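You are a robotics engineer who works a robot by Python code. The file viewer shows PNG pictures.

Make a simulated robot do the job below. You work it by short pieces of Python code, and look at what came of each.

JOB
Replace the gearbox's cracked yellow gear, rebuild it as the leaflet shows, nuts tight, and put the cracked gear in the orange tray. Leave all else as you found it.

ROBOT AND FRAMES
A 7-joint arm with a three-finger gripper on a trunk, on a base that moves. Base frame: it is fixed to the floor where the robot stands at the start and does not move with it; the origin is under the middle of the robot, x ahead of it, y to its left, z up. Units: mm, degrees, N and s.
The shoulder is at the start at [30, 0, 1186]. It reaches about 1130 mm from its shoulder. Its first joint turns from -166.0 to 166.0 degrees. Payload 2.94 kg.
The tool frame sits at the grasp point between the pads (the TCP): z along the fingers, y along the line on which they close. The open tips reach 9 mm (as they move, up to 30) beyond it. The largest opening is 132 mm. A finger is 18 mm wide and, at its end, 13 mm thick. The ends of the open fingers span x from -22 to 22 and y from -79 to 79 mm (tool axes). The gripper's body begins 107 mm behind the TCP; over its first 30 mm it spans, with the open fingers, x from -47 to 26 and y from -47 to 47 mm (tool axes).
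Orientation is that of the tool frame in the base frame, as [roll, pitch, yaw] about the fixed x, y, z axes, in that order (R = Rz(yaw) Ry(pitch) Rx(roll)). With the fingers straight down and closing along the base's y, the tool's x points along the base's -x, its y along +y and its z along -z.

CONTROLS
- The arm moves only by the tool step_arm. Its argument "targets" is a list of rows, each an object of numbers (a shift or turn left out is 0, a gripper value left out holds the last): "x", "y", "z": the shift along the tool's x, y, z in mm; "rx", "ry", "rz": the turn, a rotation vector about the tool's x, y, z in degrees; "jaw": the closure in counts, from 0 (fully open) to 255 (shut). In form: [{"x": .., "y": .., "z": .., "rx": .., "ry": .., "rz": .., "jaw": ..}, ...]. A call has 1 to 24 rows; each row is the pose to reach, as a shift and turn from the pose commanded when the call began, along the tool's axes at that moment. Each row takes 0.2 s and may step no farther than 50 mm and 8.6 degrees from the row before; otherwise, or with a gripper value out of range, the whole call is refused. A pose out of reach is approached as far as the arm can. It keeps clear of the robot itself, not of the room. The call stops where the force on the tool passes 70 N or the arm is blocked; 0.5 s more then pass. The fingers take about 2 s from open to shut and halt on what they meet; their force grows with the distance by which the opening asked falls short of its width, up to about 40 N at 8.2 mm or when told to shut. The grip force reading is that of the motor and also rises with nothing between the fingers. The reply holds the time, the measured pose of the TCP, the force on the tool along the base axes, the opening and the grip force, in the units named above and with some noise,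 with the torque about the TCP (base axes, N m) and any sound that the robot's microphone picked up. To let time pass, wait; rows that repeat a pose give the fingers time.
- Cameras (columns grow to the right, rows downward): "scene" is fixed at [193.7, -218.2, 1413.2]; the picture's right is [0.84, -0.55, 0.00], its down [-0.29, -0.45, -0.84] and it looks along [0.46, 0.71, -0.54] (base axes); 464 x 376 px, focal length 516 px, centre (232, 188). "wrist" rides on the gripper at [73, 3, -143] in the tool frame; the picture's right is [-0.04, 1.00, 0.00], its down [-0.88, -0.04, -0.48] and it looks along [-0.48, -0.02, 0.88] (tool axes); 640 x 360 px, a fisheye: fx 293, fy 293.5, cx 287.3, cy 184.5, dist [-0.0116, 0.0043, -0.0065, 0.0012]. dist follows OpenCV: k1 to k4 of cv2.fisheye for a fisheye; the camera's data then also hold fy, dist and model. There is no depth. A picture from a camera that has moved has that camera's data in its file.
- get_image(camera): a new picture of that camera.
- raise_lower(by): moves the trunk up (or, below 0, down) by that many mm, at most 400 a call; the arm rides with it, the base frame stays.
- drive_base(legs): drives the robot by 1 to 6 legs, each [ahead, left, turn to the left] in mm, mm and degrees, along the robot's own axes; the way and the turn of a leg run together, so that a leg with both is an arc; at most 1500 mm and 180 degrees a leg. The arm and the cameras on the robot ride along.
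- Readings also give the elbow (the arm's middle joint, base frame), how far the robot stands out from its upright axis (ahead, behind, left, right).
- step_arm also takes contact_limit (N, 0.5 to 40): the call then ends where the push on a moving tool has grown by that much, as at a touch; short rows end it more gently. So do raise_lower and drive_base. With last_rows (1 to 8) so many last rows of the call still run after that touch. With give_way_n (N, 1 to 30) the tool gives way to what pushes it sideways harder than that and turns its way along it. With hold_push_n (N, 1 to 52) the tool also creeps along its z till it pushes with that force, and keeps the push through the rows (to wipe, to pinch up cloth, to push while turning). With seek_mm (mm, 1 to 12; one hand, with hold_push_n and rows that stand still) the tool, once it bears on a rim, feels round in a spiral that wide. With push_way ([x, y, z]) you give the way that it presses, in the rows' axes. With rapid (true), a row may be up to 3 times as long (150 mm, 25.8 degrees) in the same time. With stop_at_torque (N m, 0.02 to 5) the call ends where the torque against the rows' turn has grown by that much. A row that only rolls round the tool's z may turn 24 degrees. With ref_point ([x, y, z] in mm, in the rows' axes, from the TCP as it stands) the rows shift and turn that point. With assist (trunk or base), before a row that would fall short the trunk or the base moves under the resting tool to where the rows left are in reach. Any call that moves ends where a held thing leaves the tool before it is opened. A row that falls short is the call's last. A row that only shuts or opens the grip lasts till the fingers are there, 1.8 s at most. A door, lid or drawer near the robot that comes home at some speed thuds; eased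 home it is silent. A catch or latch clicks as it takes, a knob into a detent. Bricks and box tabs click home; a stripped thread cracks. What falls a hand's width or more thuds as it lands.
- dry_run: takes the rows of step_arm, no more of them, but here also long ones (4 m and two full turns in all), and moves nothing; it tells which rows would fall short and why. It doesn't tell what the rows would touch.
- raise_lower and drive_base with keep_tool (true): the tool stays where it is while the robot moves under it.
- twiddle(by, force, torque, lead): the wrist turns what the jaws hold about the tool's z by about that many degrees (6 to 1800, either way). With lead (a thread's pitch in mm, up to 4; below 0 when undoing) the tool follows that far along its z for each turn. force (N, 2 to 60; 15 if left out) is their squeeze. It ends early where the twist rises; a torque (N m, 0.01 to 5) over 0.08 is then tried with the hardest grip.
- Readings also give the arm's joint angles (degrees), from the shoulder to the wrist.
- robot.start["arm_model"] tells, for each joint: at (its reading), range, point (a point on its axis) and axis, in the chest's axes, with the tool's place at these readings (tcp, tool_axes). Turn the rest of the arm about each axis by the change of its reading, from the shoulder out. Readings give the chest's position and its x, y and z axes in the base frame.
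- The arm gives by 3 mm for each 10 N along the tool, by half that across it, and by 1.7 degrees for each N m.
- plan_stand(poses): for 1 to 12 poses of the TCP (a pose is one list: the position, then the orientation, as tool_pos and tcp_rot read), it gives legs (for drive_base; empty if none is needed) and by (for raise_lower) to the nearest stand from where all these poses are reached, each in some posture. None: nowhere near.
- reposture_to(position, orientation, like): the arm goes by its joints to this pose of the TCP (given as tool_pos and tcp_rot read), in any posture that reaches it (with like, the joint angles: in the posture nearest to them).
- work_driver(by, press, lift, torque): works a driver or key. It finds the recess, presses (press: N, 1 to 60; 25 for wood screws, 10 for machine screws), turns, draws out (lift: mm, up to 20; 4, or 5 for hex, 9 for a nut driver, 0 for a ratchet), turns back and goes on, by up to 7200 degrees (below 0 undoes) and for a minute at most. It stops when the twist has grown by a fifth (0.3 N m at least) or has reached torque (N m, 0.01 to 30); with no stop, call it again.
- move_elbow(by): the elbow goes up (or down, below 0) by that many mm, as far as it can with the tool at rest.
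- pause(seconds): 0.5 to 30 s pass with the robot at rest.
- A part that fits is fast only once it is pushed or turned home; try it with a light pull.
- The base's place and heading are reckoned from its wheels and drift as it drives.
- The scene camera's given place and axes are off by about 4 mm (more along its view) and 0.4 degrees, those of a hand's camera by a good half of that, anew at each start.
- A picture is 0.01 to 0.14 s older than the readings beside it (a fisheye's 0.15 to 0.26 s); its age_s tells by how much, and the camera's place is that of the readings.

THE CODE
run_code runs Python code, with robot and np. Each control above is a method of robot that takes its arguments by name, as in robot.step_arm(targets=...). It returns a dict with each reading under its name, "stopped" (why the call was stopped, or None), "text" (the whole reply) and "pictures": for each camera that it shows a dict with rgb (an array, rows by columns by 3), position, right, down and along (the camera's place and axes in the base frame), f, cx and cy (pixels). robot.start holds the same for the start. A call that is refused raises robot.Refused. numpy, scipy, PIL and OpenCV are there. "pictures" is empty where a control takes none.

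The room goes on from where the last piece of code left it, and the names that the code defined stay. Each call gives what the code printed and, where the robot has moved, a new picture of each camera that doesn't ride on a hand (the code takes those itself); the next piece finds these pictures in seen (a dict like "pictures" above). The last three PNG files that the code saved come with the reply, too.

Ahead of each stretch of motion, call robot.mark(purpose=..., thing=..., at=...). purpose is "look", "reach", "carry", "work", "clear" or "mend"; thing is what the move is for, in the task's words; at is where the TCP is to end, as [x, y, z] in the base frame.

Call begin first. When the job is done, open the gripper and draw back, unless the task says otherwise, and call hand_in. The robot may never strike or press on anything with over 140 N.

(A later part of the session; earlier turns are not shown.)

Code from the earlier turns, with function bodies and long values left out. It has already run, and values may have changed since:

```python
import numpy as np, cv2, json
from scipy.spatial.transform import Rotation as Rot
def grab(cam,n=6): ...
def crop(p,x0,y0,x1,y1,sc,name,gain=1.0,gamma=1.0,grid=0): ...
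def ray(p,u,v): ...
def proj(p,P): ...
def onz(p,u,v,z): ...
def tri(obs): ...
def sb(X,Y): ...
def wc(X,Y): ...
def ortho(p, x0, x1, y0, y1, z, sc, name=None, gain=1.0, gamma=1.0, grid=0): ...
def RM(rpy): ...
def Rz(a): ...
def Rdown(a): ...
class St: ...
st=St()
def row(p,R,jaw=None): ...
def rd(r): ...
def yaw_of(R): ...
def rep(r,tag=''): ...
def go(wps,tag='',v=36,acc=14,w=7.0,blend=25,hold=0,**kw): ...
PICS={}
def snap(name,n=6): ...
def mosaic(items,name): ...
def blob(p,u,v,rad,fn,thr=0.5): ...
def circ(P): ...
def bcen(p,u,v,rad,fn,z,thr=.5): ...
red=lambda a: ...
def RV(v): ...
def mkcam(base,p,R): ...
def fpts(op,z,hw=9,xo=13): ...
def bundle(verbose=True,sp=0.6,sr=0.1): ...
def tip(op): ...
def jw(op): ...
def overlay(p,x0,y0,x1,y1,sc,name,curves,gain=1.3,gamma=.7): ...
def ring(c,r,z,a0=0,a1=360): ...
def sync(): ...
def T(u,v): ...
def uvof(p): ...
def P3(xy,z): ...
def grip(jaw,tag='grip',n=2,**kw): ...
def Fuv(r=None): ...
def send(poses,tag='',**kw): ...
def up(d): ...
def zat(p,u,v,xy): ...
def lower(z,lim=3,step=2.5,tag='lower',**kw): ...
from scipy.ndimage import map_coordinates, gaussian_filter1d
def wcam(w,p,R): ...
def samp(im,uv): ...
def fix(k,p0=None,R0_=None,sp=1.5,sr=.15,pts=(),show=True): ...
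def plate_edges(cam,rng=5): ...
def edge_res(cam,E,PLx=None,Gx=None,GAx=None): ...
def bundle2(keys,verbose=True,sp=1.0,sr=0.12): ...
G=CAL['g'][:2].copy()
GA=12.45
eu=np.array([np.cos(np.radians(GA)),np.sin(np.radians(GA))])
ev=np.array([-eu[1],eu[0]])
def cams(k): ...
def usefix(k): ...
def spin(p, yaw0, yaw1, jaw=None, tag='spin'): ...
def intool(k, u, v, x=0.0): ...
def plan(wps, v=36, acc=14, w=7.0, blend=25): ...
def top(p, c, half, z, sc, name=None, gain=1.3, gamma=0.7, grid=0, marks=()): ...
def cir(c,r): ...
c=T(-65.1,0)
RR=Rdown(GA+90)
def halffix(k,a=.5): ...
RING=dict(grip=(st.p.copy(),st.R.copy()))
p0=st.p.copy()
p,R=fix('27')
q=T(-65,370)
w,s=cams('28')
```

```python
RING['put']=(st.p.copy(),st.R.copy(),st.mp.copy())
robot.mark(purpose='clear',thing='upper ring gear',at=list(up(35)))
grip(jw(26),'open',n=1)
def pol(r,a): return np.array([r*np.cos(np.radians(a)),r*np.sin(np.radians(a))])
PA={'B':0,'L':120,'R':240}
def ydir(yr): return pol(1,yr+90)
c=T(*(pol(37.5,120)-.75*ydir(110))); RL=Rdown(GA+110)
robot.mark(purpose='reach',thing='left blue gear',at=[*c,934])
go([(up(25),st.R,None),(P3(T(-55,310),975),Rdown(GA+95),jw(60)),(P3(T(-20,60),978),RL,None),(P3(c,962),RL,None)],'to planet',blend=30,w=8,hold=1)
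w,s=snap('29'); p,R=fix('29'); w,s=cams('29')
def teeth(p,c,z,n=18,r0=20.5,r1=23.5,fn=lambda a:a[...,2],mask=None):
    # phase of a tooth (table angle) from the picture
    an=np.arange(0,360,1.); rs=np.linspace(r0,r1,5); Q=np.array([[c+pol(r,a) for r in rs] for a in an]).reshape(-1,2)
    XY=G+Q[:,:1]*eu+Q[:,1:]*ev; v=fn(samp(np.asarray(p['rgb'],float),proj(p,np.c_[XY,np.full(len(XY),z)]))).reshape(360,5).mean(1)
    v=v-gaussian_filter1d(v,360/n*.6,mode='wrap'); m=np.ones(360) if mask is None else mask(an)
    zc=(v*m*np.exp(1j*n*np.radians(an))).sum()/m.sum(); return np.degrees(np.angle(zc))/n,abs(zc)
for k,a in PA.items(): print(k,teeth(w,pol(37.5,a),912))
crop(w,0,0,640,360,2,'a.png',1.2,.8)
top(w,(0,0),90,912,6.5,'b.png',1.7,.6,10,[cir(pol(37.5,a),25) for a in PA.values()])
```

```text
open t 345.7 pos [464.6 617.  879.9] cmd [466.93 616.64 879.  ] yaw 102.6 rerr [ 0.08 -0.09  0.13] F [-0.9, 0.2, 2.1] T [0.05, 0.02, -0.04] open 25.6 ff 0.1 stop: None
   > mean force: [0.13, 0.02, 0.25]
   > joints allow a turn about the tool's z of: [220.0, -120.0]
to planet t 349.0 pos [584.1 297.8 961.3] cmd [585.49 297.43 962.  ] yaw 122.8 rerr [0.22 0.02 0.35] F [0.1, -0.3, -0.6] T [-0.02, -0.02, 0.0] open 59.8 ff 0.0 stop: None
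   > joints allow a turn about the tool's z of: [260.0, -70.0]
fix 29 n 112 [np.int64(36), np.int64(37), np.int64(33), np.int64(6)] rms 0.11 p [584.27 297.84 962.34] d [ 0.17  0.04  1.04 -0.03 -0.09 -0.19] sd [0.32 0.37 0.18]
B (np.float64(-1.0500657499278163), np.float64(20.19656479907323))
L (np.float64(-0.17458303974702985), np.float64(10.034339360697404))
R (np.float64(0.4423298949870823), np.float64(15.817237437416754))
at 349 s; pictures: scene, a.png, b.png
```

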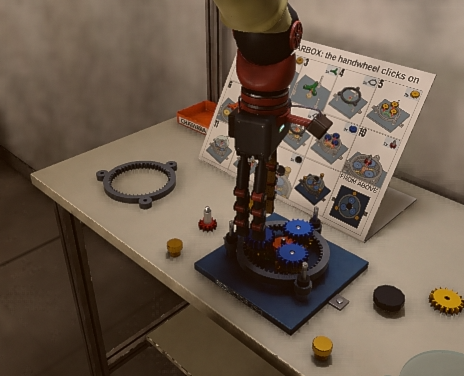

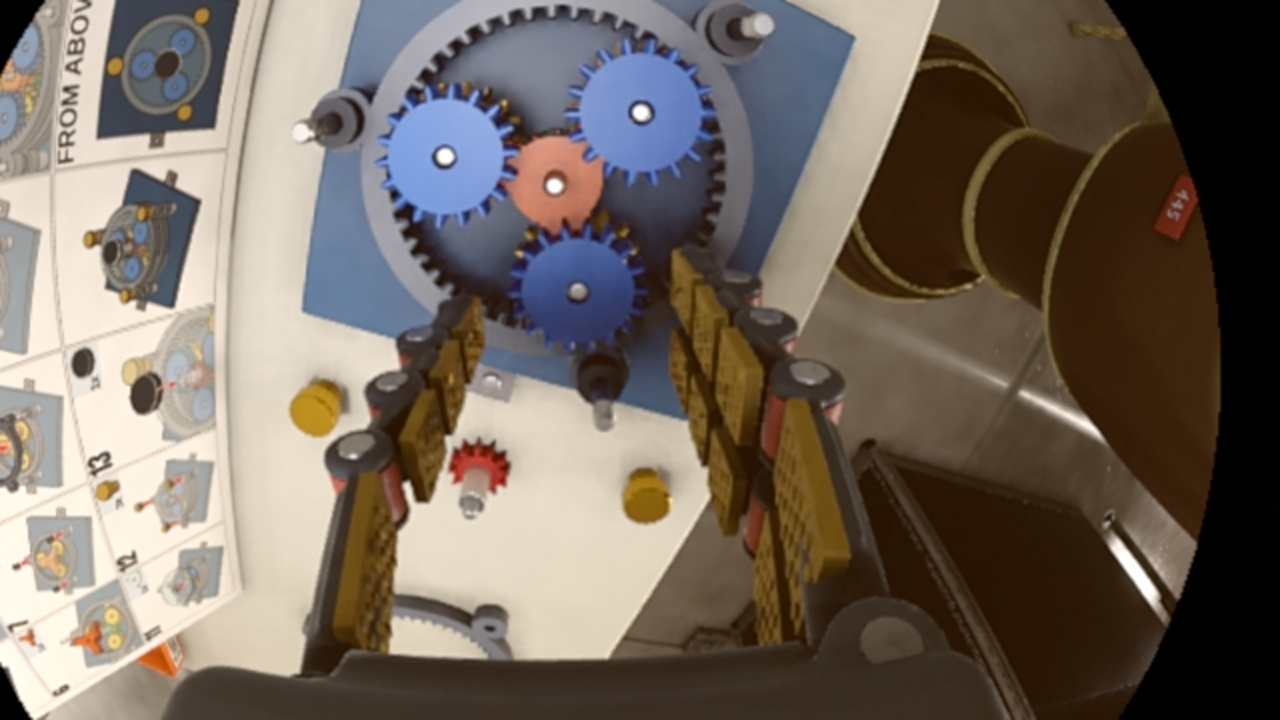

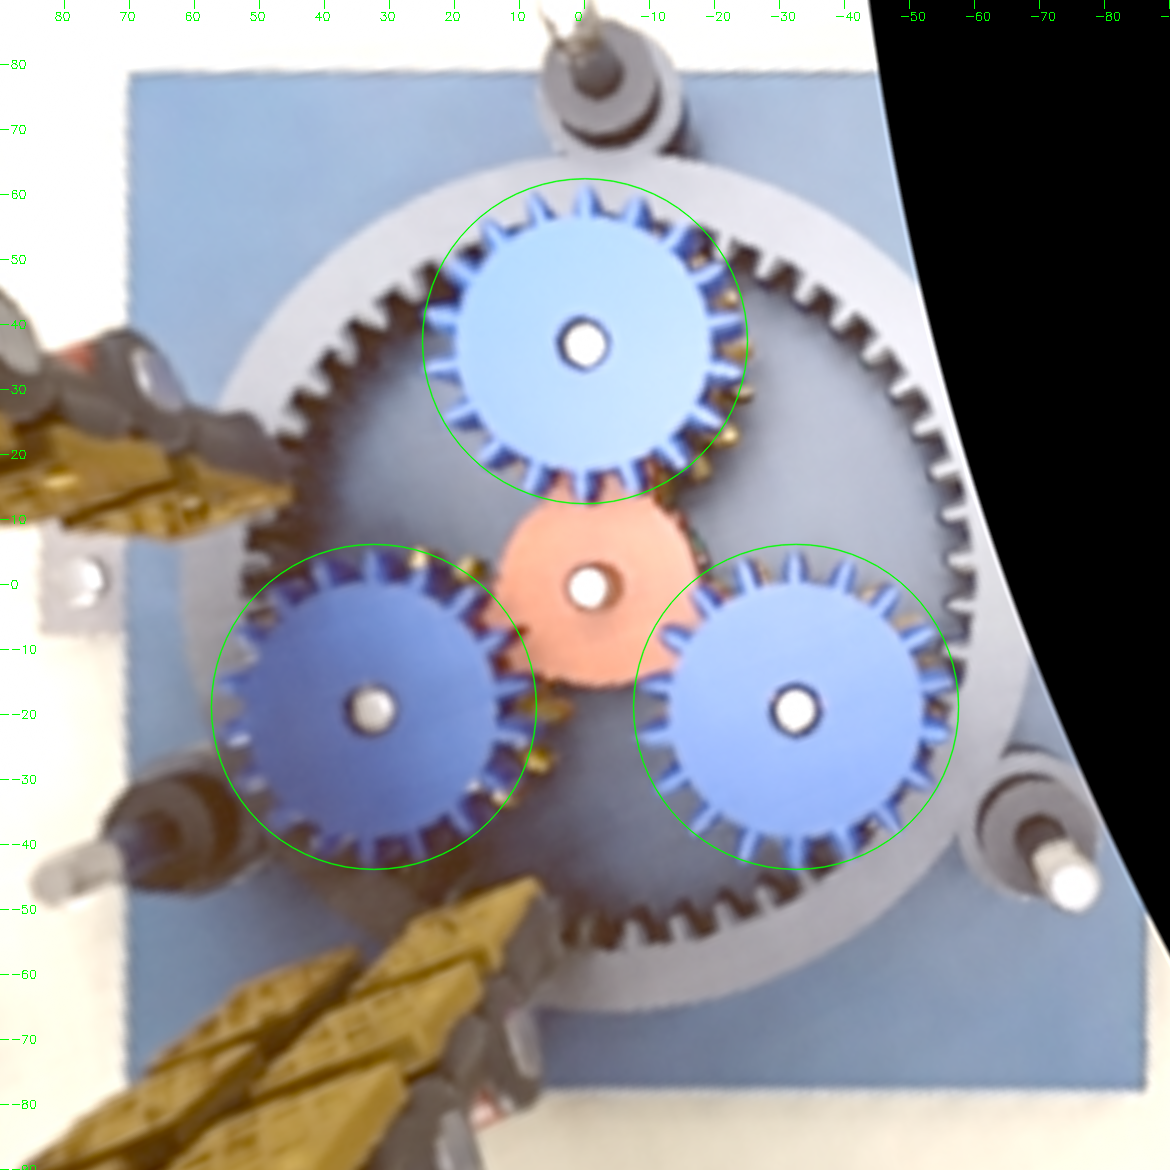

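```python
halffix('29',.6)
BLUE={}
def take_planet(k,c,R_,z=934.):
    go([(P3(c,z),R_)],'down',v=14,acc=8)
    r=grip(jw(40),n=3); print(Fuv())
    w,s=snap('g'+k); p,R=fix('g'+k); w,s=cams('g'+k); print(uvof(p),yaw_of(R)-GA)
    crop(w,200,60,380,240,5,'a.png',1.7,.6,10)
    if not(44<r['opening']<50 and np.abs(Fuv()).max()<6): return False
    usefix('g'+k); BLUE[k]=dict(grip=(st.p.copy(),st.R.copy())); return True
def lift(ds,lim=8):
    p0=st.p.copy(); return send([(p0+[0,0,d],st.R,None) for d in ds],'lift',contact_limit=lim)
if take_planet('L',c,RL):
    q=T(-85,235)
    robot.mark(purpose='carry',thing='left blue gear',at=[*q,882])
    r=lift((1.5,4,8,13,18),6)
    w,s=snap('30'); w,s=cams('30')
    crop(w,200,60,380,240,5,'b.png',1.7,.6,10)
    crop(s,215,195,340,310,9,'c.png',2,.6,10)
```

```text
down t 350.2 pos [585.2 297.6 931.4] cmd [585.49 297.43 934.  ] yaw 122.8 rerr [0.22 0.02 0.35] F [-0.3, -0.7, 1.6] T [0.01, -0.03, 0.01] open 59.8 ff 0.0 stop: None
   > joints allow a turn about the tool's z of: [260.0, -70.0]
grip t 351.5 pos [584.9 297.7 933.1] cmd [585.49 297.43 934.  ] yaw 122.8 rerr [0.08 0.05 0.35] F [0.8, -1.1, -1.2] T [-0.03, -0.02, 0.04] open 47.4 ff 29.7 stop: None
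   > mean force: [0.38, -0.14, -0.19]
   > joints allow a turn about the tool's z of: [260.0, -70.0]
[ 0.34 -0.22 -0.19]
fix gL n 111 [np.int64(36), np.int64(39), np.int64(30), np.int64(6)] rms 0.10 p [585.15 297.58 933.05] d [ 0.25 -0.12 -0.05 -0.1  -0.09 -0.21] sd [0.26 0.34 0.15]
[-18.35  32.95] 110.13932327200989
lift t 352.9 pos [585.6 297.4 952.1] cmd [585.15 297.58 951.05] yaw 122.8 rerr [0.1  0.09 0.21] F [-0.1, -0.5, -0.1] T [0.02, 0.02, 0.0] open 47.4 ff 29.7 stop: None
   > joints allow a turn about the tool's z of: [260.0, -70.0]
at 353 s; pictures: scene, a.png, b.png, c.png
```

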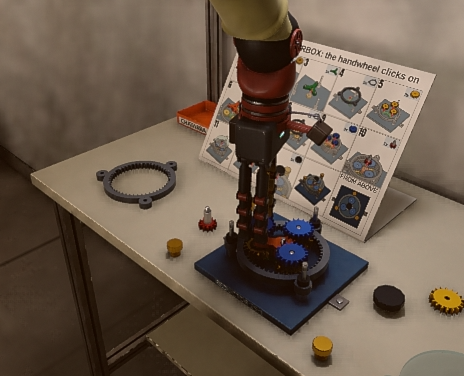

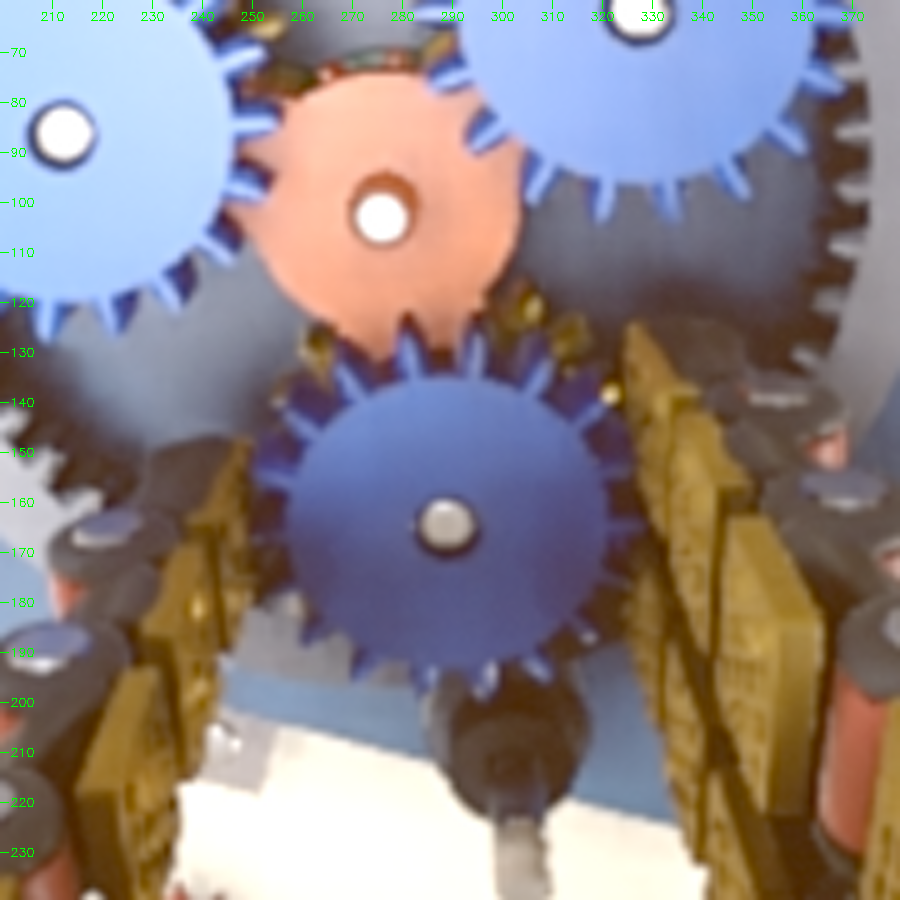

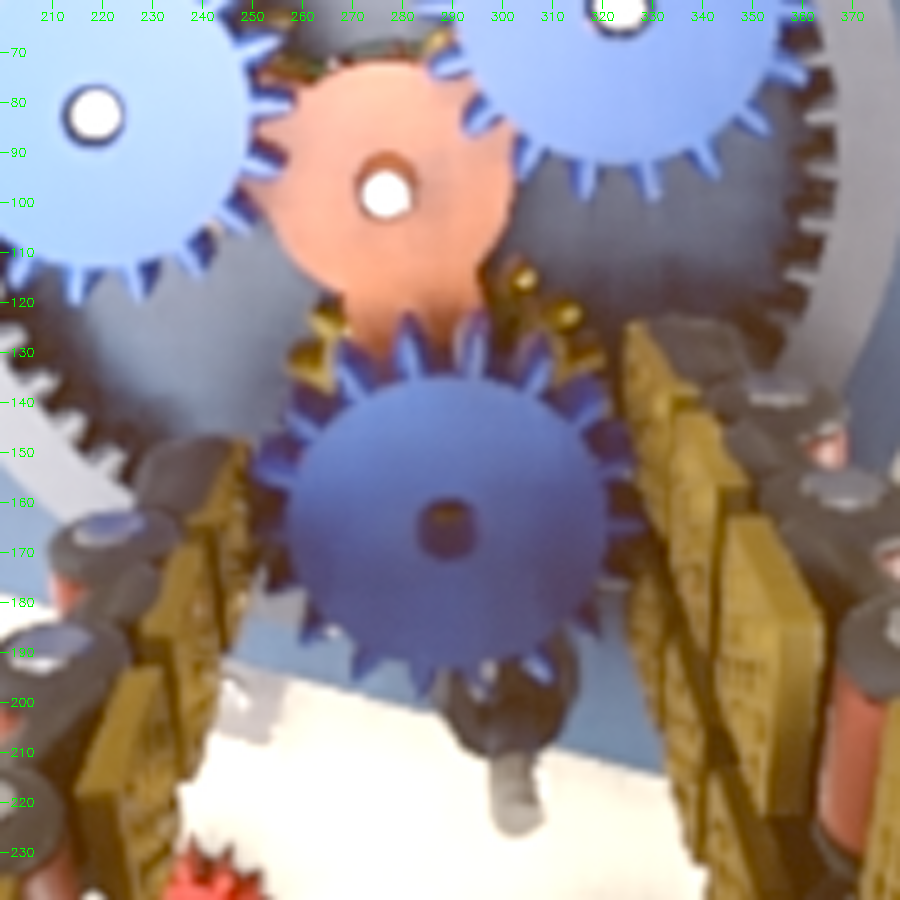

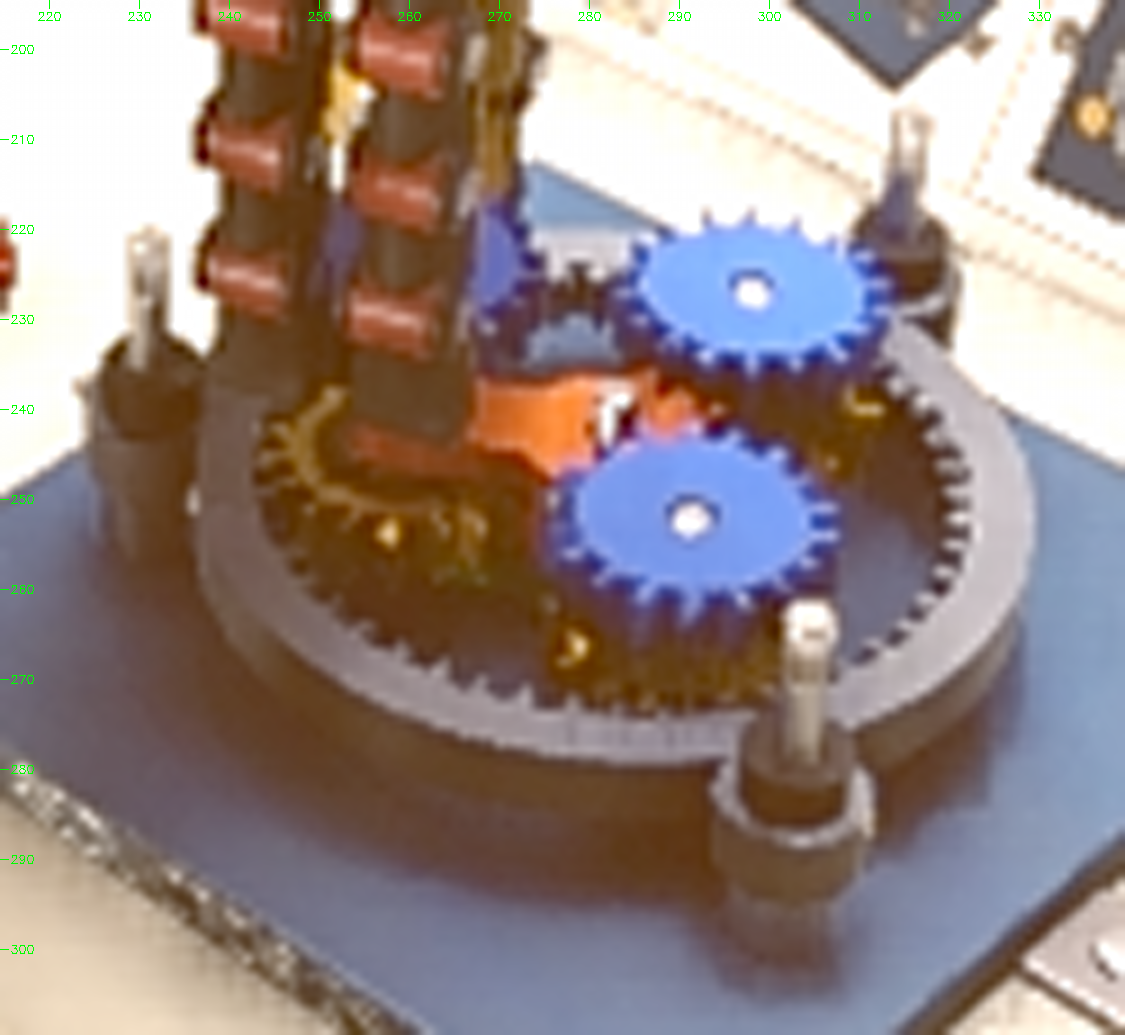

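```python
def put_planet(k,q,R_=None,via=None):
    R_=st.R if R_ is None else R_; d=q-st.p[:2]; d/=np.linalg.norm(d)
    go([(P3(st.p,978),st.R),(P3(q-d*30,972),R_),(P3(q,925),R_),(P3(q,887),R_)],'carry',blend=25,w=8)
    r=lower(876,2.5,2.0)
    w,s=snap('p'+k); fix('p'+k); w,s=cams('p'+k)
    crop(w,130,40,450,300,3,'a.png',1.2,.8,10)
    if not(r['stopped'] and 877<st.p[2]<885): return False
    halffix('p'+k,.7); BLUE[k]['put']=(PICS['p'+k][0]['fp'].copy(),PICS['p'+k][0]['fR'].copy())
    robot.mark(purpose='clear',thing='blue gear',at=list(up(30)))
    grip(jw(60),'open',n=1); return True
def to_planet(k,yr,name):
    c=T(*(pol(37.5,PA[k])-.75*ydir(yr))); R_=Rdown(GA+yr); d=c-st.p[:2]; d/=np.linalg.norm(d)
    robot.mark(purpose='reach',thing=name,at=[*c,934])
    Rm=Rdown((yaw_of(st.R)*.75+(GA+yr)*.25))
    go([(up(25),st.R,None),(P3(st.p[:2]+d*35,975),Rm,None),(P3(c-d*25,976),R_,None),(P3(c,960),R_,None)],'to planet',blend=25,w=8,hold=1)
    w,s=snap('a'+k); p,R=fix('a'+k); w,s=cams('a'+k); print('phase',teeth(w,pol(37.5,PA[k]),912))
    top(w,(0,0),90,912,6,'b.png',1.7,.6,10,[cir(pol(37.5,a),24.3) for a in PA.values()])
    return c,R_
if put_planet('L',T(-85,235)):
    c,R_=to_planet('R',70,'right blue gear')
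```

```text
carry t 355.7 pos [477.9 480.7 887. ] cmd [476.51 480.51 887.  ] yaw 122.8 rerr [0.1  0.09 0.21] F [-0.4, 0.1, 0.2] T [0.02, 0.01, 0.0] open 47.4 ff 29.9 stop: None
   > joints allow a turn about the tool's z of: [240.0, -90.0]
lower t 357.5 pos [476.3 480.5 880.8] cmd [476.51 480.51 880.8 ] yaw 122.8 rerr [0.1  0.09 0.21] F [1.0, 1.3, 0.5] T [0.0, -0.04, 0.05] open 47.4 ff 29.2 stop: stopped in row 6: the force on the tool changed by as much as was asked; the commanded pose now lies on the row's line, as far along as the tool got
   > joints allow a turn about the tool's z of: [240.0, -90.0]
   > stopped in row 6: the force on the tool changed by as much as was asked; the commanded pose now lies on the row's line, as far along as the tool got
Traceback (most recent call last):
  File "code45", line 6, in put_planet
    w,s=snap('p'+k); fix('p'+k); w,s=cams('p'+k)
                     ~~~^^^^^^^
  File "code18", line 34, in fix
    so=least_squares(f,x,loss='soft_l1'); x=so.x
  File "code18", line 33, in f
    return np.concatenate([x[:3]/sp,x[3:]/sr,edge_res(c,E)/.6]+[(proj(c,P)[0]-uv)/.3 for P,uv in pts])
                                             ~~~~~~~~^^^^^
  File "code20", line 22, in edge_res
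    Q=np.array([n*PLx['hb']+q for n,q,vis,uv,nn_ in E])@Rz(GAx)[:2,:2].T+Gx; vis=np.array([e[2] for e in E])
      ~~~~~~~~~~~~~~~~~~~~~~~~~~~~~~~~~~~~~~~~~~~~~~~~~^~~~~~~~~~~~~~~~~
ValueError: matmul: Input operand 1 has a mismatch in its core dimension 0, with gufunc signature (n?,k),(k,m?)->(n?,m?) (size 2 is different from 0)
at 357 s; pictures: scene
```

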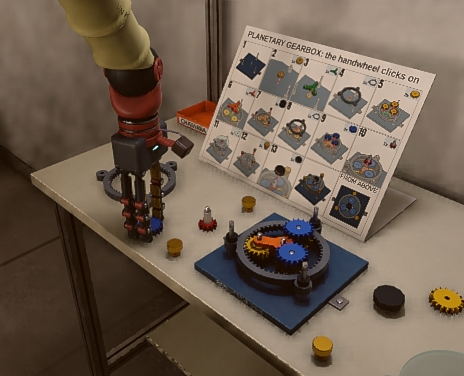

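```python
_fix=fix
def fix(k,*a,**kw):
    w=PICS[k][0]
    if len(plate_edges(wcam(w,w['tp'],w['tR'])))<25:
        w['fp']=(w['tp']+st.p)/2; w['fR']=w['tR'].copy(); w['E']=[]; print('fix',k,'plate not in view',w['fp']); return w['fp'],w['fR']
    return _fix(k,*a,**kw)
fix('pL'); w,s=cams('pL'); crop(w,130,40,450,300,3,'a.png',1.2,.8,10)
crop(s,215,195,340,310,9,'c.png',2,.6,10)
BLUE['L']['put']=(PICS['pL'][0]['fp'].copy(),PICS['pL'][0]['fR'].copy())
robot.mark(purpose='clear',thing='left blue gear',at=list(up(30)))
grip(jw(60),'open',n=1)
c,R_=to_planet('R',70,'right blue gear')
```

```text
fix pL plate not in view [476.4 480.5 880.8]
open t 358.3 pos [475.8 480.6 880.7] cmd [476.51 480.51 880.8 ] yaw 122.9 rerr [-0.04  0.12  0.31] F [0.0, 0.0, -0.6] T [-0.01, -0.03, 0.0] open 60.6 ff 0.0 stop: None
   > mean force: [-0.01, -0.08, 0.1]
   > joints allow a turn about the tool's z of: [240.0, -90.0]
to planet t 361.3 pos [600.1 233.8 958.7] cmd [599.61 233.51 960.  ] yaw 82.5 rerr [ 0.09 -0.11  0.05] F [-0.3, 0.6, -0.5] T [0.01, 0.0, 0.01] open 60.6 ff 0.1 stop: None
   > joints allow a turn about the tool's z of: [230.0, -110.0]
fix aR n 128 [np.int64(39), np.int64(23), np.int64(28), np.int64(38)] rms 0.05 p [598.95 234.41 959.84] d [-1.15  0.61  1.14  0.06 -0.02  0.09] sd [0.34 0.29 0.25]
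phase (np.float64(0.06971455147968876), np.float64(7.153685601935574))
at 361 s; pictures: scene, a.png, c.png, b.png
```

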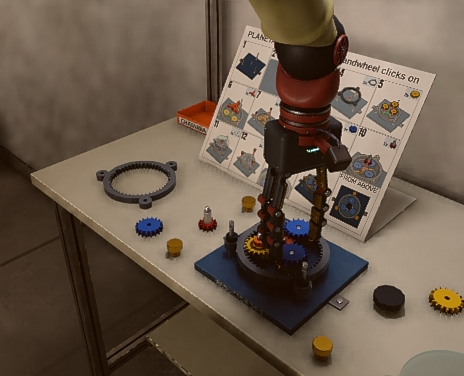

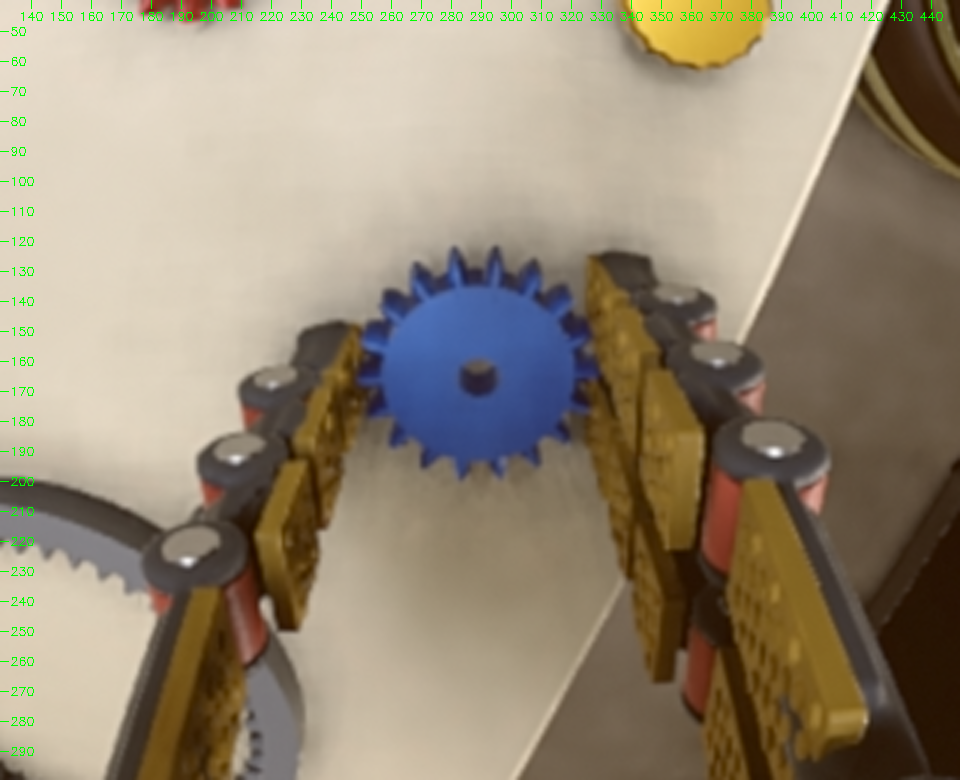

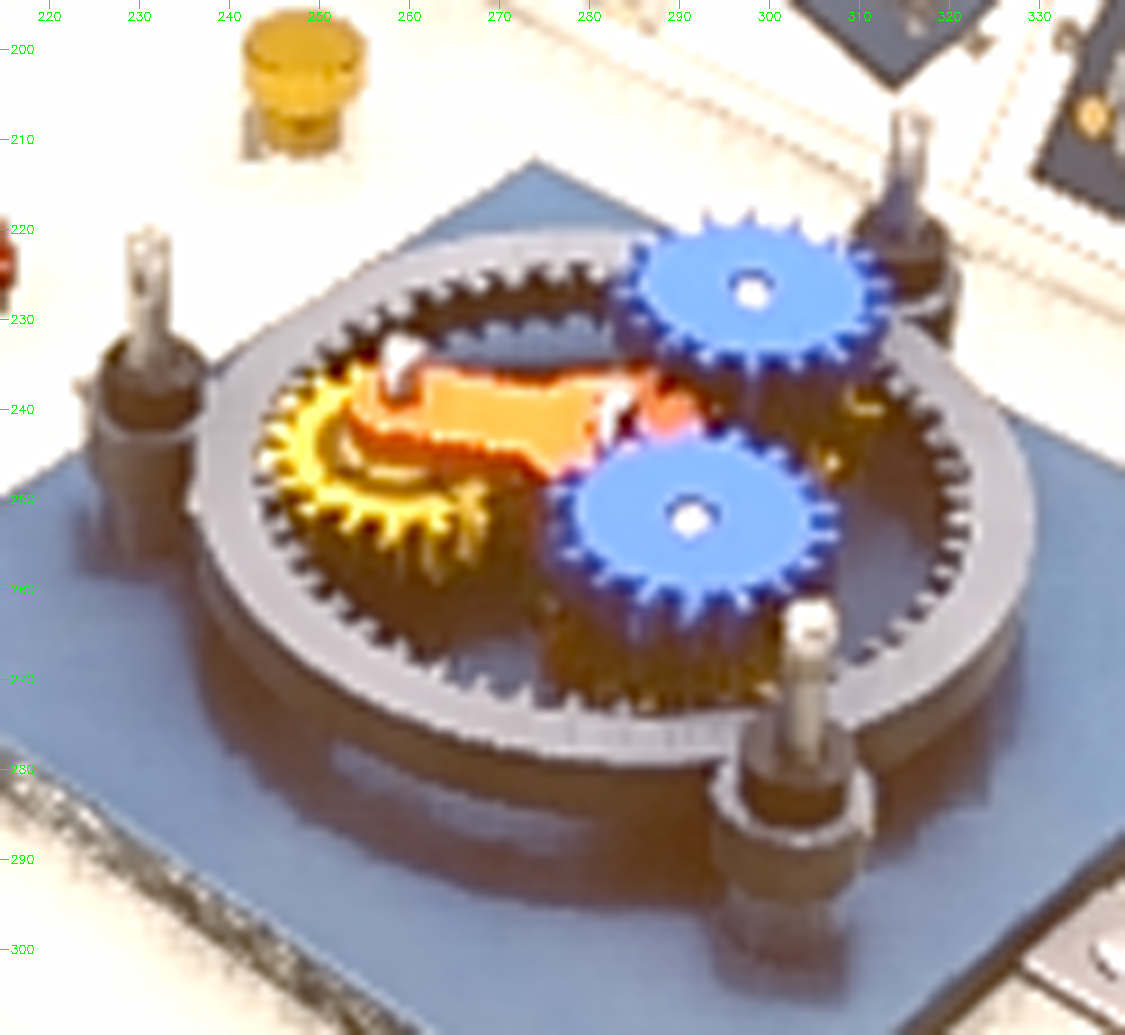

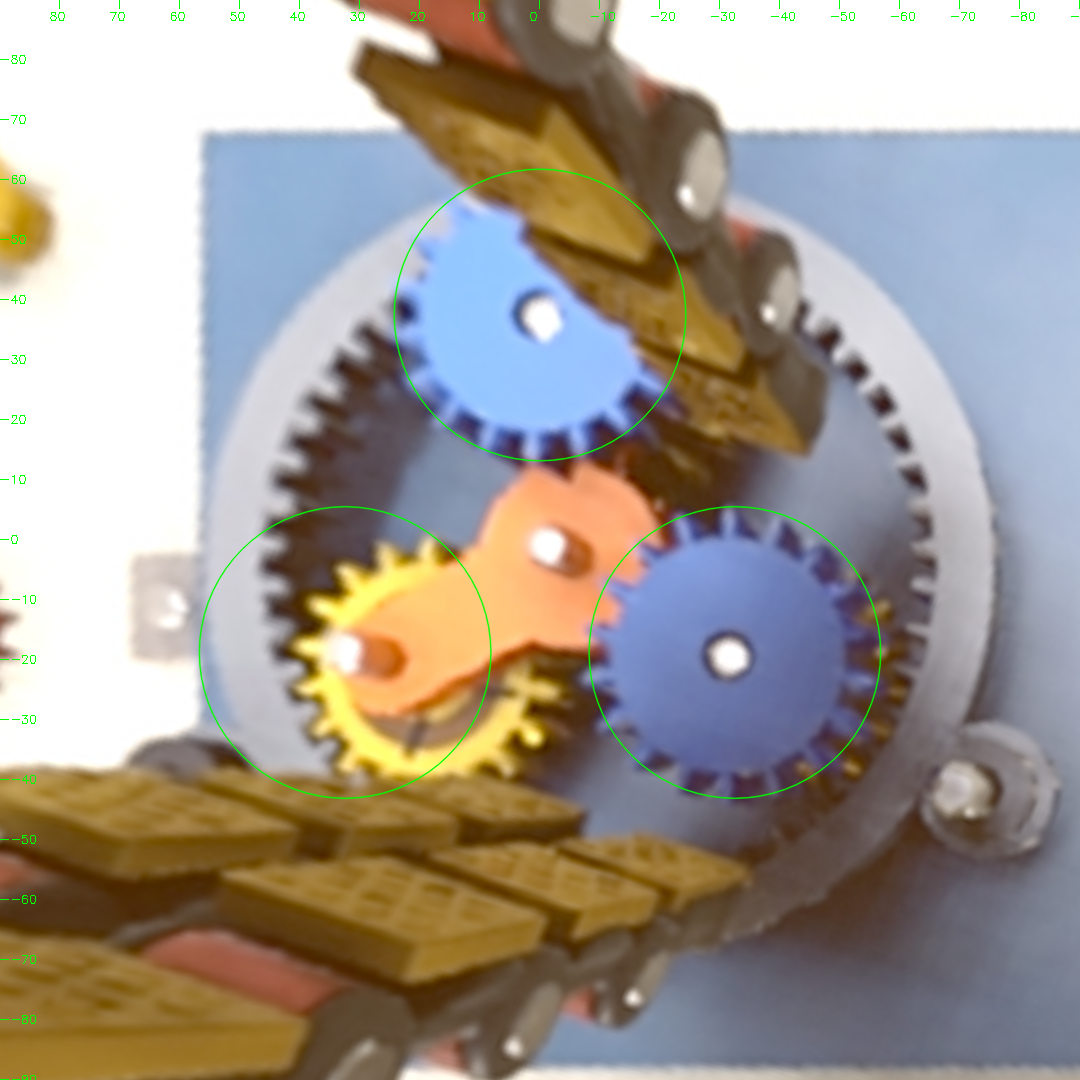

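```python
halffix('aR',.6)
if take_planet('R',c,R_):
    q=T(-8,243)
    robot.mark(purpose='carry',thing='right blue gear',at=[*q,881])
    r=lift((1.5,4,8,13),6)
    if not r['stopped'] and put_planet('R',q):
        c,R_=to_planet('B',10,'back blue gear')
        crop(cams('aB')[1],130,160,345,310,6,'c.png',1.6,.7,10)
```

```text
down t 362.4 pos [600.7 232.4 933.6] cmd [599.61 233.51 934.  ] yaw 82.3 rerr [ 0.04  0.3  -0.15] F [-0.3, 0.6, 0.0] T [0.02, 0.02, -0.02] open 60.6 ff 0.1 stop: None
   > joints allow a turn about the tool's z of: [230.0, -110.0]
grip t 364.0 pos [600.5 232.4 933.8] cmd [599.61 233.51 934.  ] yaw 82.3 rerr [-0.05  0.41 -0.15] F [-0.2, 0.1, 0.1] T [0.0, 0.0, 0.0] open 47.4 ff 29.9 stop: None
   > mean force: [0.22, 0.37, -0.13]
   > joints allow a turn about the tool's z of: [230.0, -110.0]
[ 0.29  0.31 -0.13]
fix gR n 145 [np.int64(41), np.int64(45), np.int64(20), np.int64(39)] rms 0.05 p [599.78 232.77 934.42] d [-0.72  0.37  0.62 -0.07 -0.01 -0.19] sd [0.29 0.21 0.22]
[-18.03 -33.49] 69.66445873518033
lift t 365.3 pos [599.8 232.5 946.2] cmd [599.78 232.77 947.42] yaw 82.3 rerr [0.07 0.01 0.19] F [0.4, 0.1, -0.2] T [0.02, 0.03, -0.03] open 47.4 ff 30.1 stop: None
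   > joints allow a turn about the tool's z of: [230.0, -110.0]
carry t 368.4 pos [549.7 504.9 885.1] cmd [549.97 504.92 887.  ] yaw 82.3 rerr [-0.05 -0.08  0.19] F [-1.0, -0.2, -0.3] T [0.03, -0.01, -0.01] open 47.4 ff 30.0 stop: None
   > joints allow a turn about the tool's z of: [210.0, -130.0]
lower t 369.9 pos [550.8 506.  880.8] cmd [549.97 504.92 880.8 ] yaw 82.3 rerr [-0.05 -0.08  0.19] F [0.5, 0.6, -0.5] T [0.04, -0.02, 0.0] open 47.4 ff 29.9 stop: stopped in row 5: the force on the tool changed by as much as was asked; the commanded pose now lies on the row's line, as far along as the tool got
   > joints allow a turn about the tool's z of: [210.0, -130.0]
   > stopped in row 5: the force on the tool changed by as much as was asked; the commanded pose now lies on the row's line, as far along as the tool got
fix pR plate not in view [550.39 505.46 880.8 ]
open t 370.8 pos [549.5 505.2 881.5] cmd [550.26 505.3  880.8 ] yaw 82.3 rerr [-0.01 -0.02  0.06] F [0.2, 0.4, -0.1] T [0.02, -0.03, 0.01] open 60.5 ff 0.1 stop: None
   > mean force: [-0.33, -0.15, 0.18]
   > joints allow a turn about the tool's z of: [210.0, -130.0]
to planet t 373.7 pos [646.9 275.8 961.2] cmd [647.07 276.75 960.  ] yaw 22.7 rerr [ 0.21 -0.24  0.25] F [0.1, 0.3, -0.3] T [0.01, 0.0, -0.02] open 60.5 ff 0.0 stop: None
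   > joints allow a turn about the tool's z of: [170.0, -170.0]
fix aB n 89 [np.int64(28), np.int64(0), np.int64(28), np.int64(33)] rms 0.13 p [646.63 276.75 960.63] d [-0.27  0.95 -0.57  0.02  0.05 -0.09] sd [0.4  0.32 0.22]
phase (np.float64(-0.0885300314217239), np.float64(4.752916667398676))
at 374 s; pictures: scene, a.png, b.png, c.png
```

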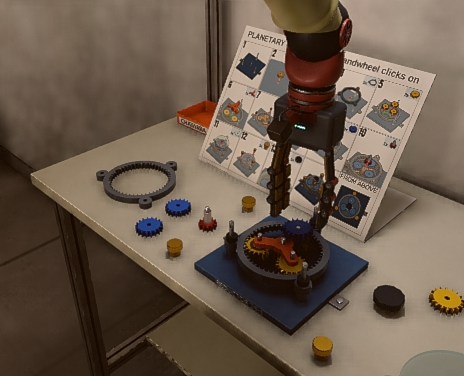

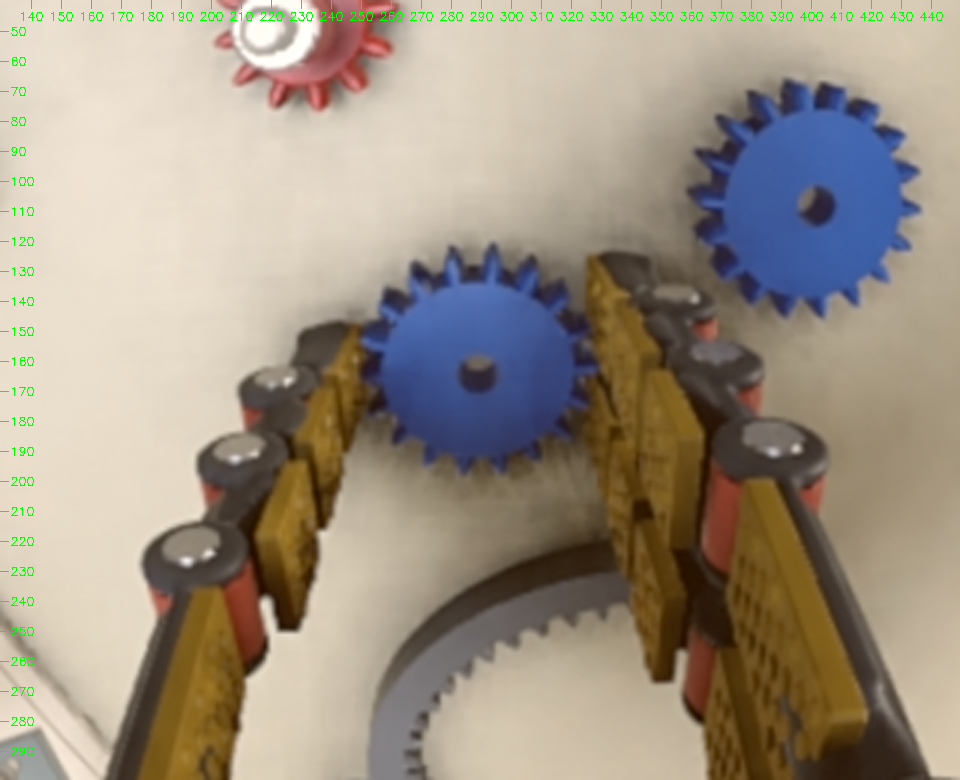

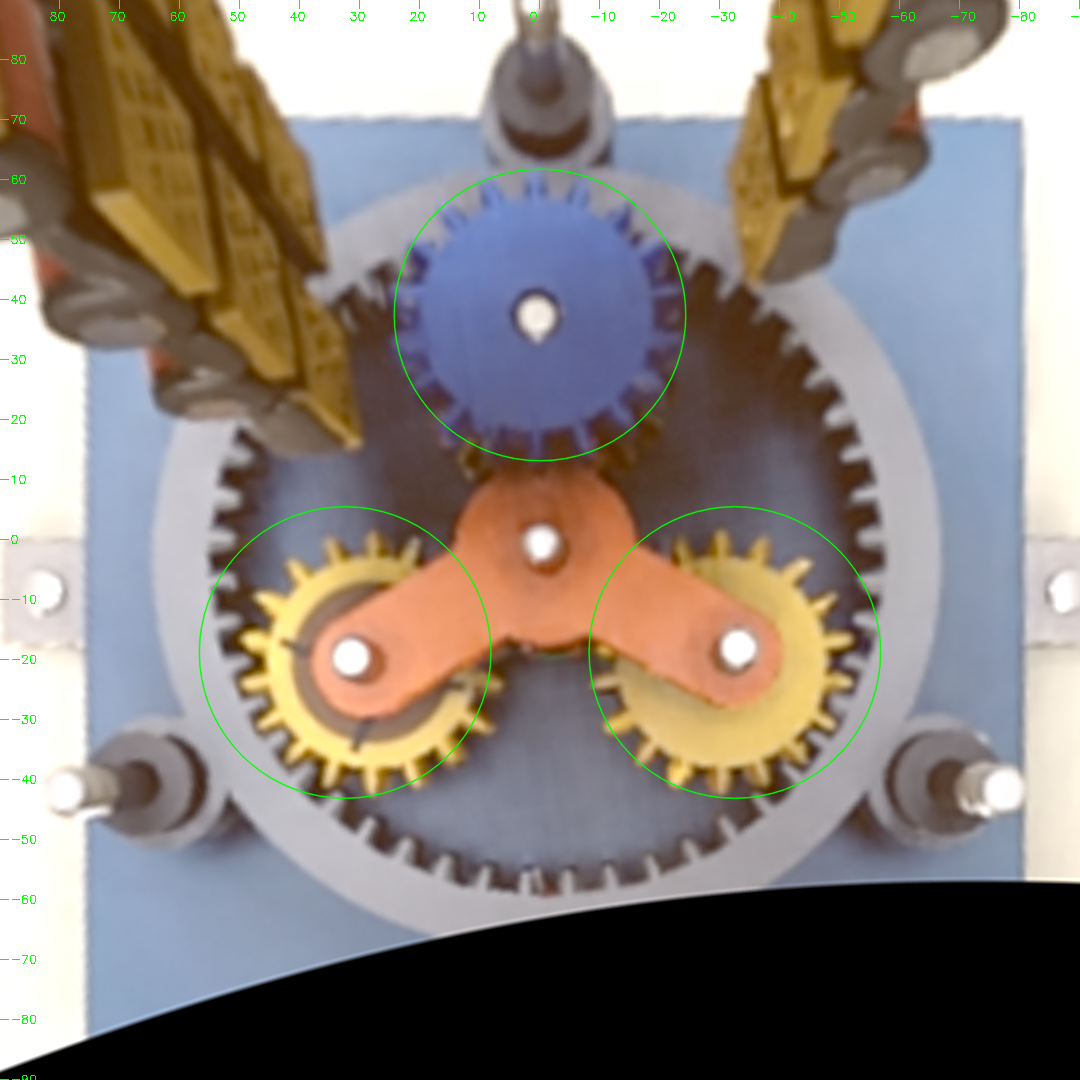

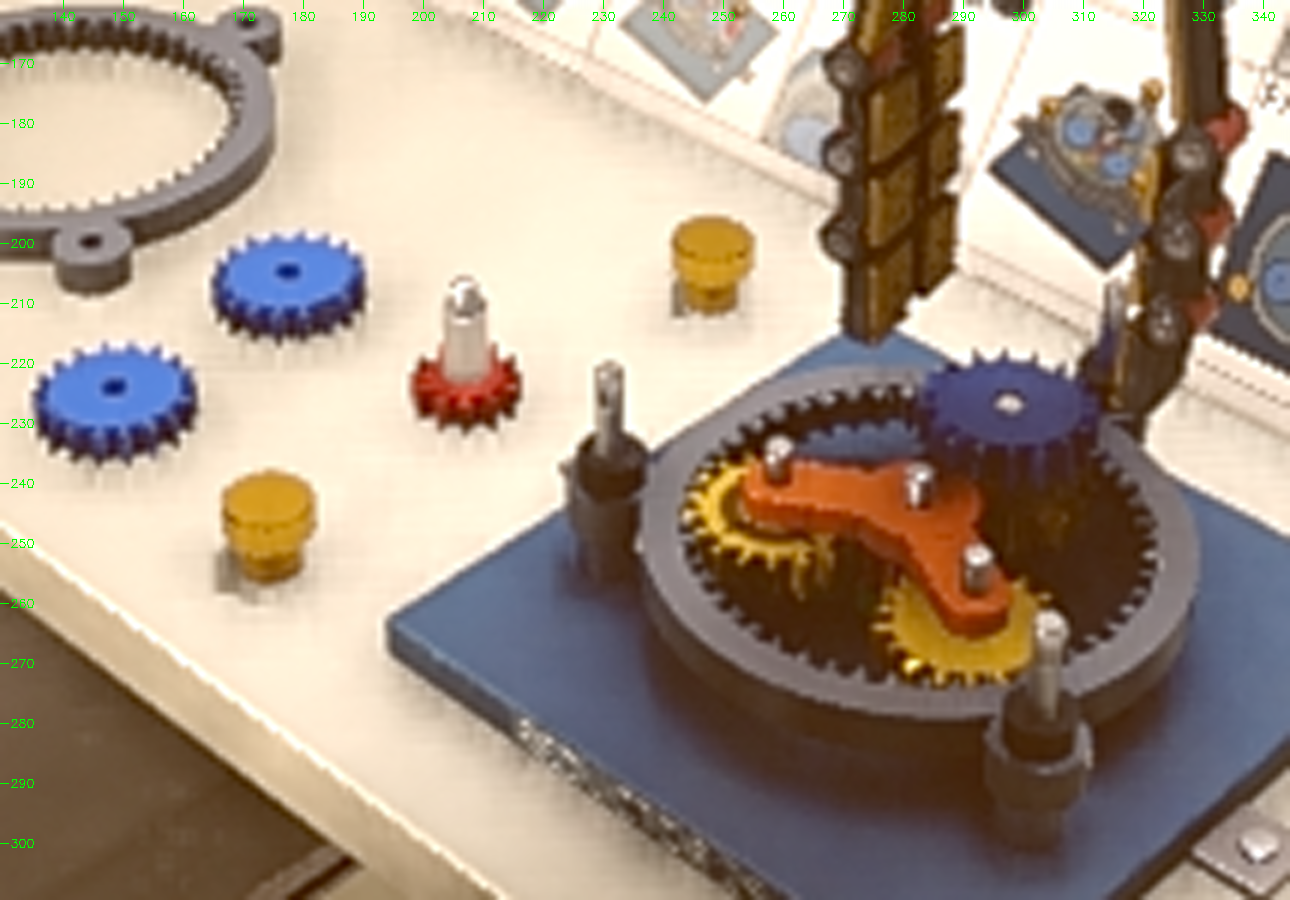

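```python
halffix('aB',.6); c=c+0.4*ev
if take_planet('B',c,R_):
    q=T(72,238)
    robot.mark(purpose='carry',thing='back blue gear',at=[*q,881])
    r=lift((1.5,4,8,13),6)
    if not r['stopped'] and put_planet('B',q):
        cc=T(*pol(14.2,120.7)); RC=Rdown(GA+30.7); d=cc-st.p[:2]; d/=np.linalg.norm(d)
        robot.mark(purpose='reach',thing='orange carrier',at=[*cc,924])
        go([(up(25),st.R,None),(P3(st.p[:2]+d*35,975),st.R,jw(73)),(P3(cc-d*25,976),RC,None),(P3(cc,958),RC,None)],'to carrier',blend=25,w=8,hold=1)
        w,s=snap('31'); p,R=fix('31'); w,s=cams('31')
        top(w,(0,0),75,901.5,8,'b.png',1.7,.6,10,[cir(pol(37.5,a+.7),8.75) for a in PA.values()]+[cir((0,0),17)])
        crop(s,215,195,340,310,9,'c.png',2,.6,10)
```

```text
down t 374.8 pos [646.4 277.9 934.1] cmd [646.99 277.14 934.  ] yaw 22.7 rerr [ 0.08 -0.18  0.25] F [0.3, -0.5, 0.3] T [0.03, 0.02, 0.01] open 60.5 ff 0.0 stop: None
   > joints allow a turn about the tool's z of: [170.0, -170.0]
grip t 376.4 pos [646.6 278.4 934.2] cmd [646.99 277.14 934.  ] yaw 22.8 rerr [-0.22  0.02  0.35] F [0.4, -0.6, 2.5] T [-0.03, 0.05, 0.02] open 47.6 ff 31.1 stop: None
   > mean force: [0.02, -0.1, 0.7]
   > joints allow a turn about the tool's z of: [170.0, -170.0]
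[-0.  -0.1  0.7]
fix gB n 86 [np.int64(24), np.int64(0), np.int64(30), np.int64(32)] rms 0.09 p [646.28 277.67 935.05] d [-0.32 -0.73  0.85  0.07 -0.05 -0.15] sd [0.33 0.29 0.17]
[37.05  0.33] 10.197549427908097
lift t 377.6 pos [645.9 277.  947.8] cmd [646.28 277.67 948.05] yaw 22.8 rerr [ 0.06 -0.01  0.15] F [0.4, 0.9, -0.4] T [-0.04, 0.04, -0.01] open 47.6 ff 29.9 stop: None
   > joints allow a turn about the tool's z of: [170.0, -170.0]
carry t 380.4 pos [631.3 515.7 886.3] cmd [629.17 517.28 887.  ] yaw 22.8 rerr [0.02 0.09 0.15] F [-0.7, -1.0, 0.1] T [0.02, -0.01, 0.0] open 47.6 ff 30.3 stop: None
   > joints allow a turn about the tool's z of: [150.0, -190.0]
lower t 381.7 pos [630.4 516.4 882.8] cmd [629.17 517.28 882.8 ] yaw 22.8 rerr [ 0.06 -0.01  0.15] F [0.3, 0.0, 0.0] T [0.01, -0.04, -0.03] open 47.6 ff 30.4 stop: stopped in row 4: the force on the tool changed by as much as was asked; the commanded pose now lies on the row's line, as far along as the tool got
   > joints allow a turn about the tool's z of: [150.0, -190.0]
   > stopped in row 4: the force on the tool changed by as much as was asked; the commanded pose now lies on the row's line, as far along as the tool got
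fix pB n 57 [np.int64(32), np.int64(0), np.int64(25), np.int64(0)] rms 0.04 p [629.67 516.22 882.39] d [-0.73 -0.18 -0.41  0.03  0.01 -0.07] sd [0.95 0.77 1.17]
open t 382.5 pos [630.5 515.9 882.4] cmd [629.52 516.54 882.51] yaw 22.8 rerr [-0.14  0.05  0.09] F [-0.8, 1.8, 0.1] T [0.04, -0.02, 0.05] open 60.5 ff 0.0 stop: None
   > mean force: [0.02, 0.17, 0.51]
   > joints allow a turn about the tool's z of: [150.0, -190.0]
to carrier t 385.6 pos [601.5 280.1 957.4] cmd [600.46 279.72 958.  ] yaw 42.9 rerr [-0.21 -0.06 -0.25] F [0.5, -0.2, 0.4] T [0.03, 0.0, 0.01] open 73.5 ff 0.0 stop: None
   > joints allow a turn about the tool's z of: [190.0, -150.0]
fix 31 n 144 [np.int64(38), np.int64(29), np.int64(38), np.int64(39)] rms 0.09 p [598.87 279.6  958.86] d [-2.63 -0.5   1.46  0.13 -0.08 -0.06] sd [0.28 0.32 0.15]
at 386 s; pictures: scene, a.png, b.png, c.png
```

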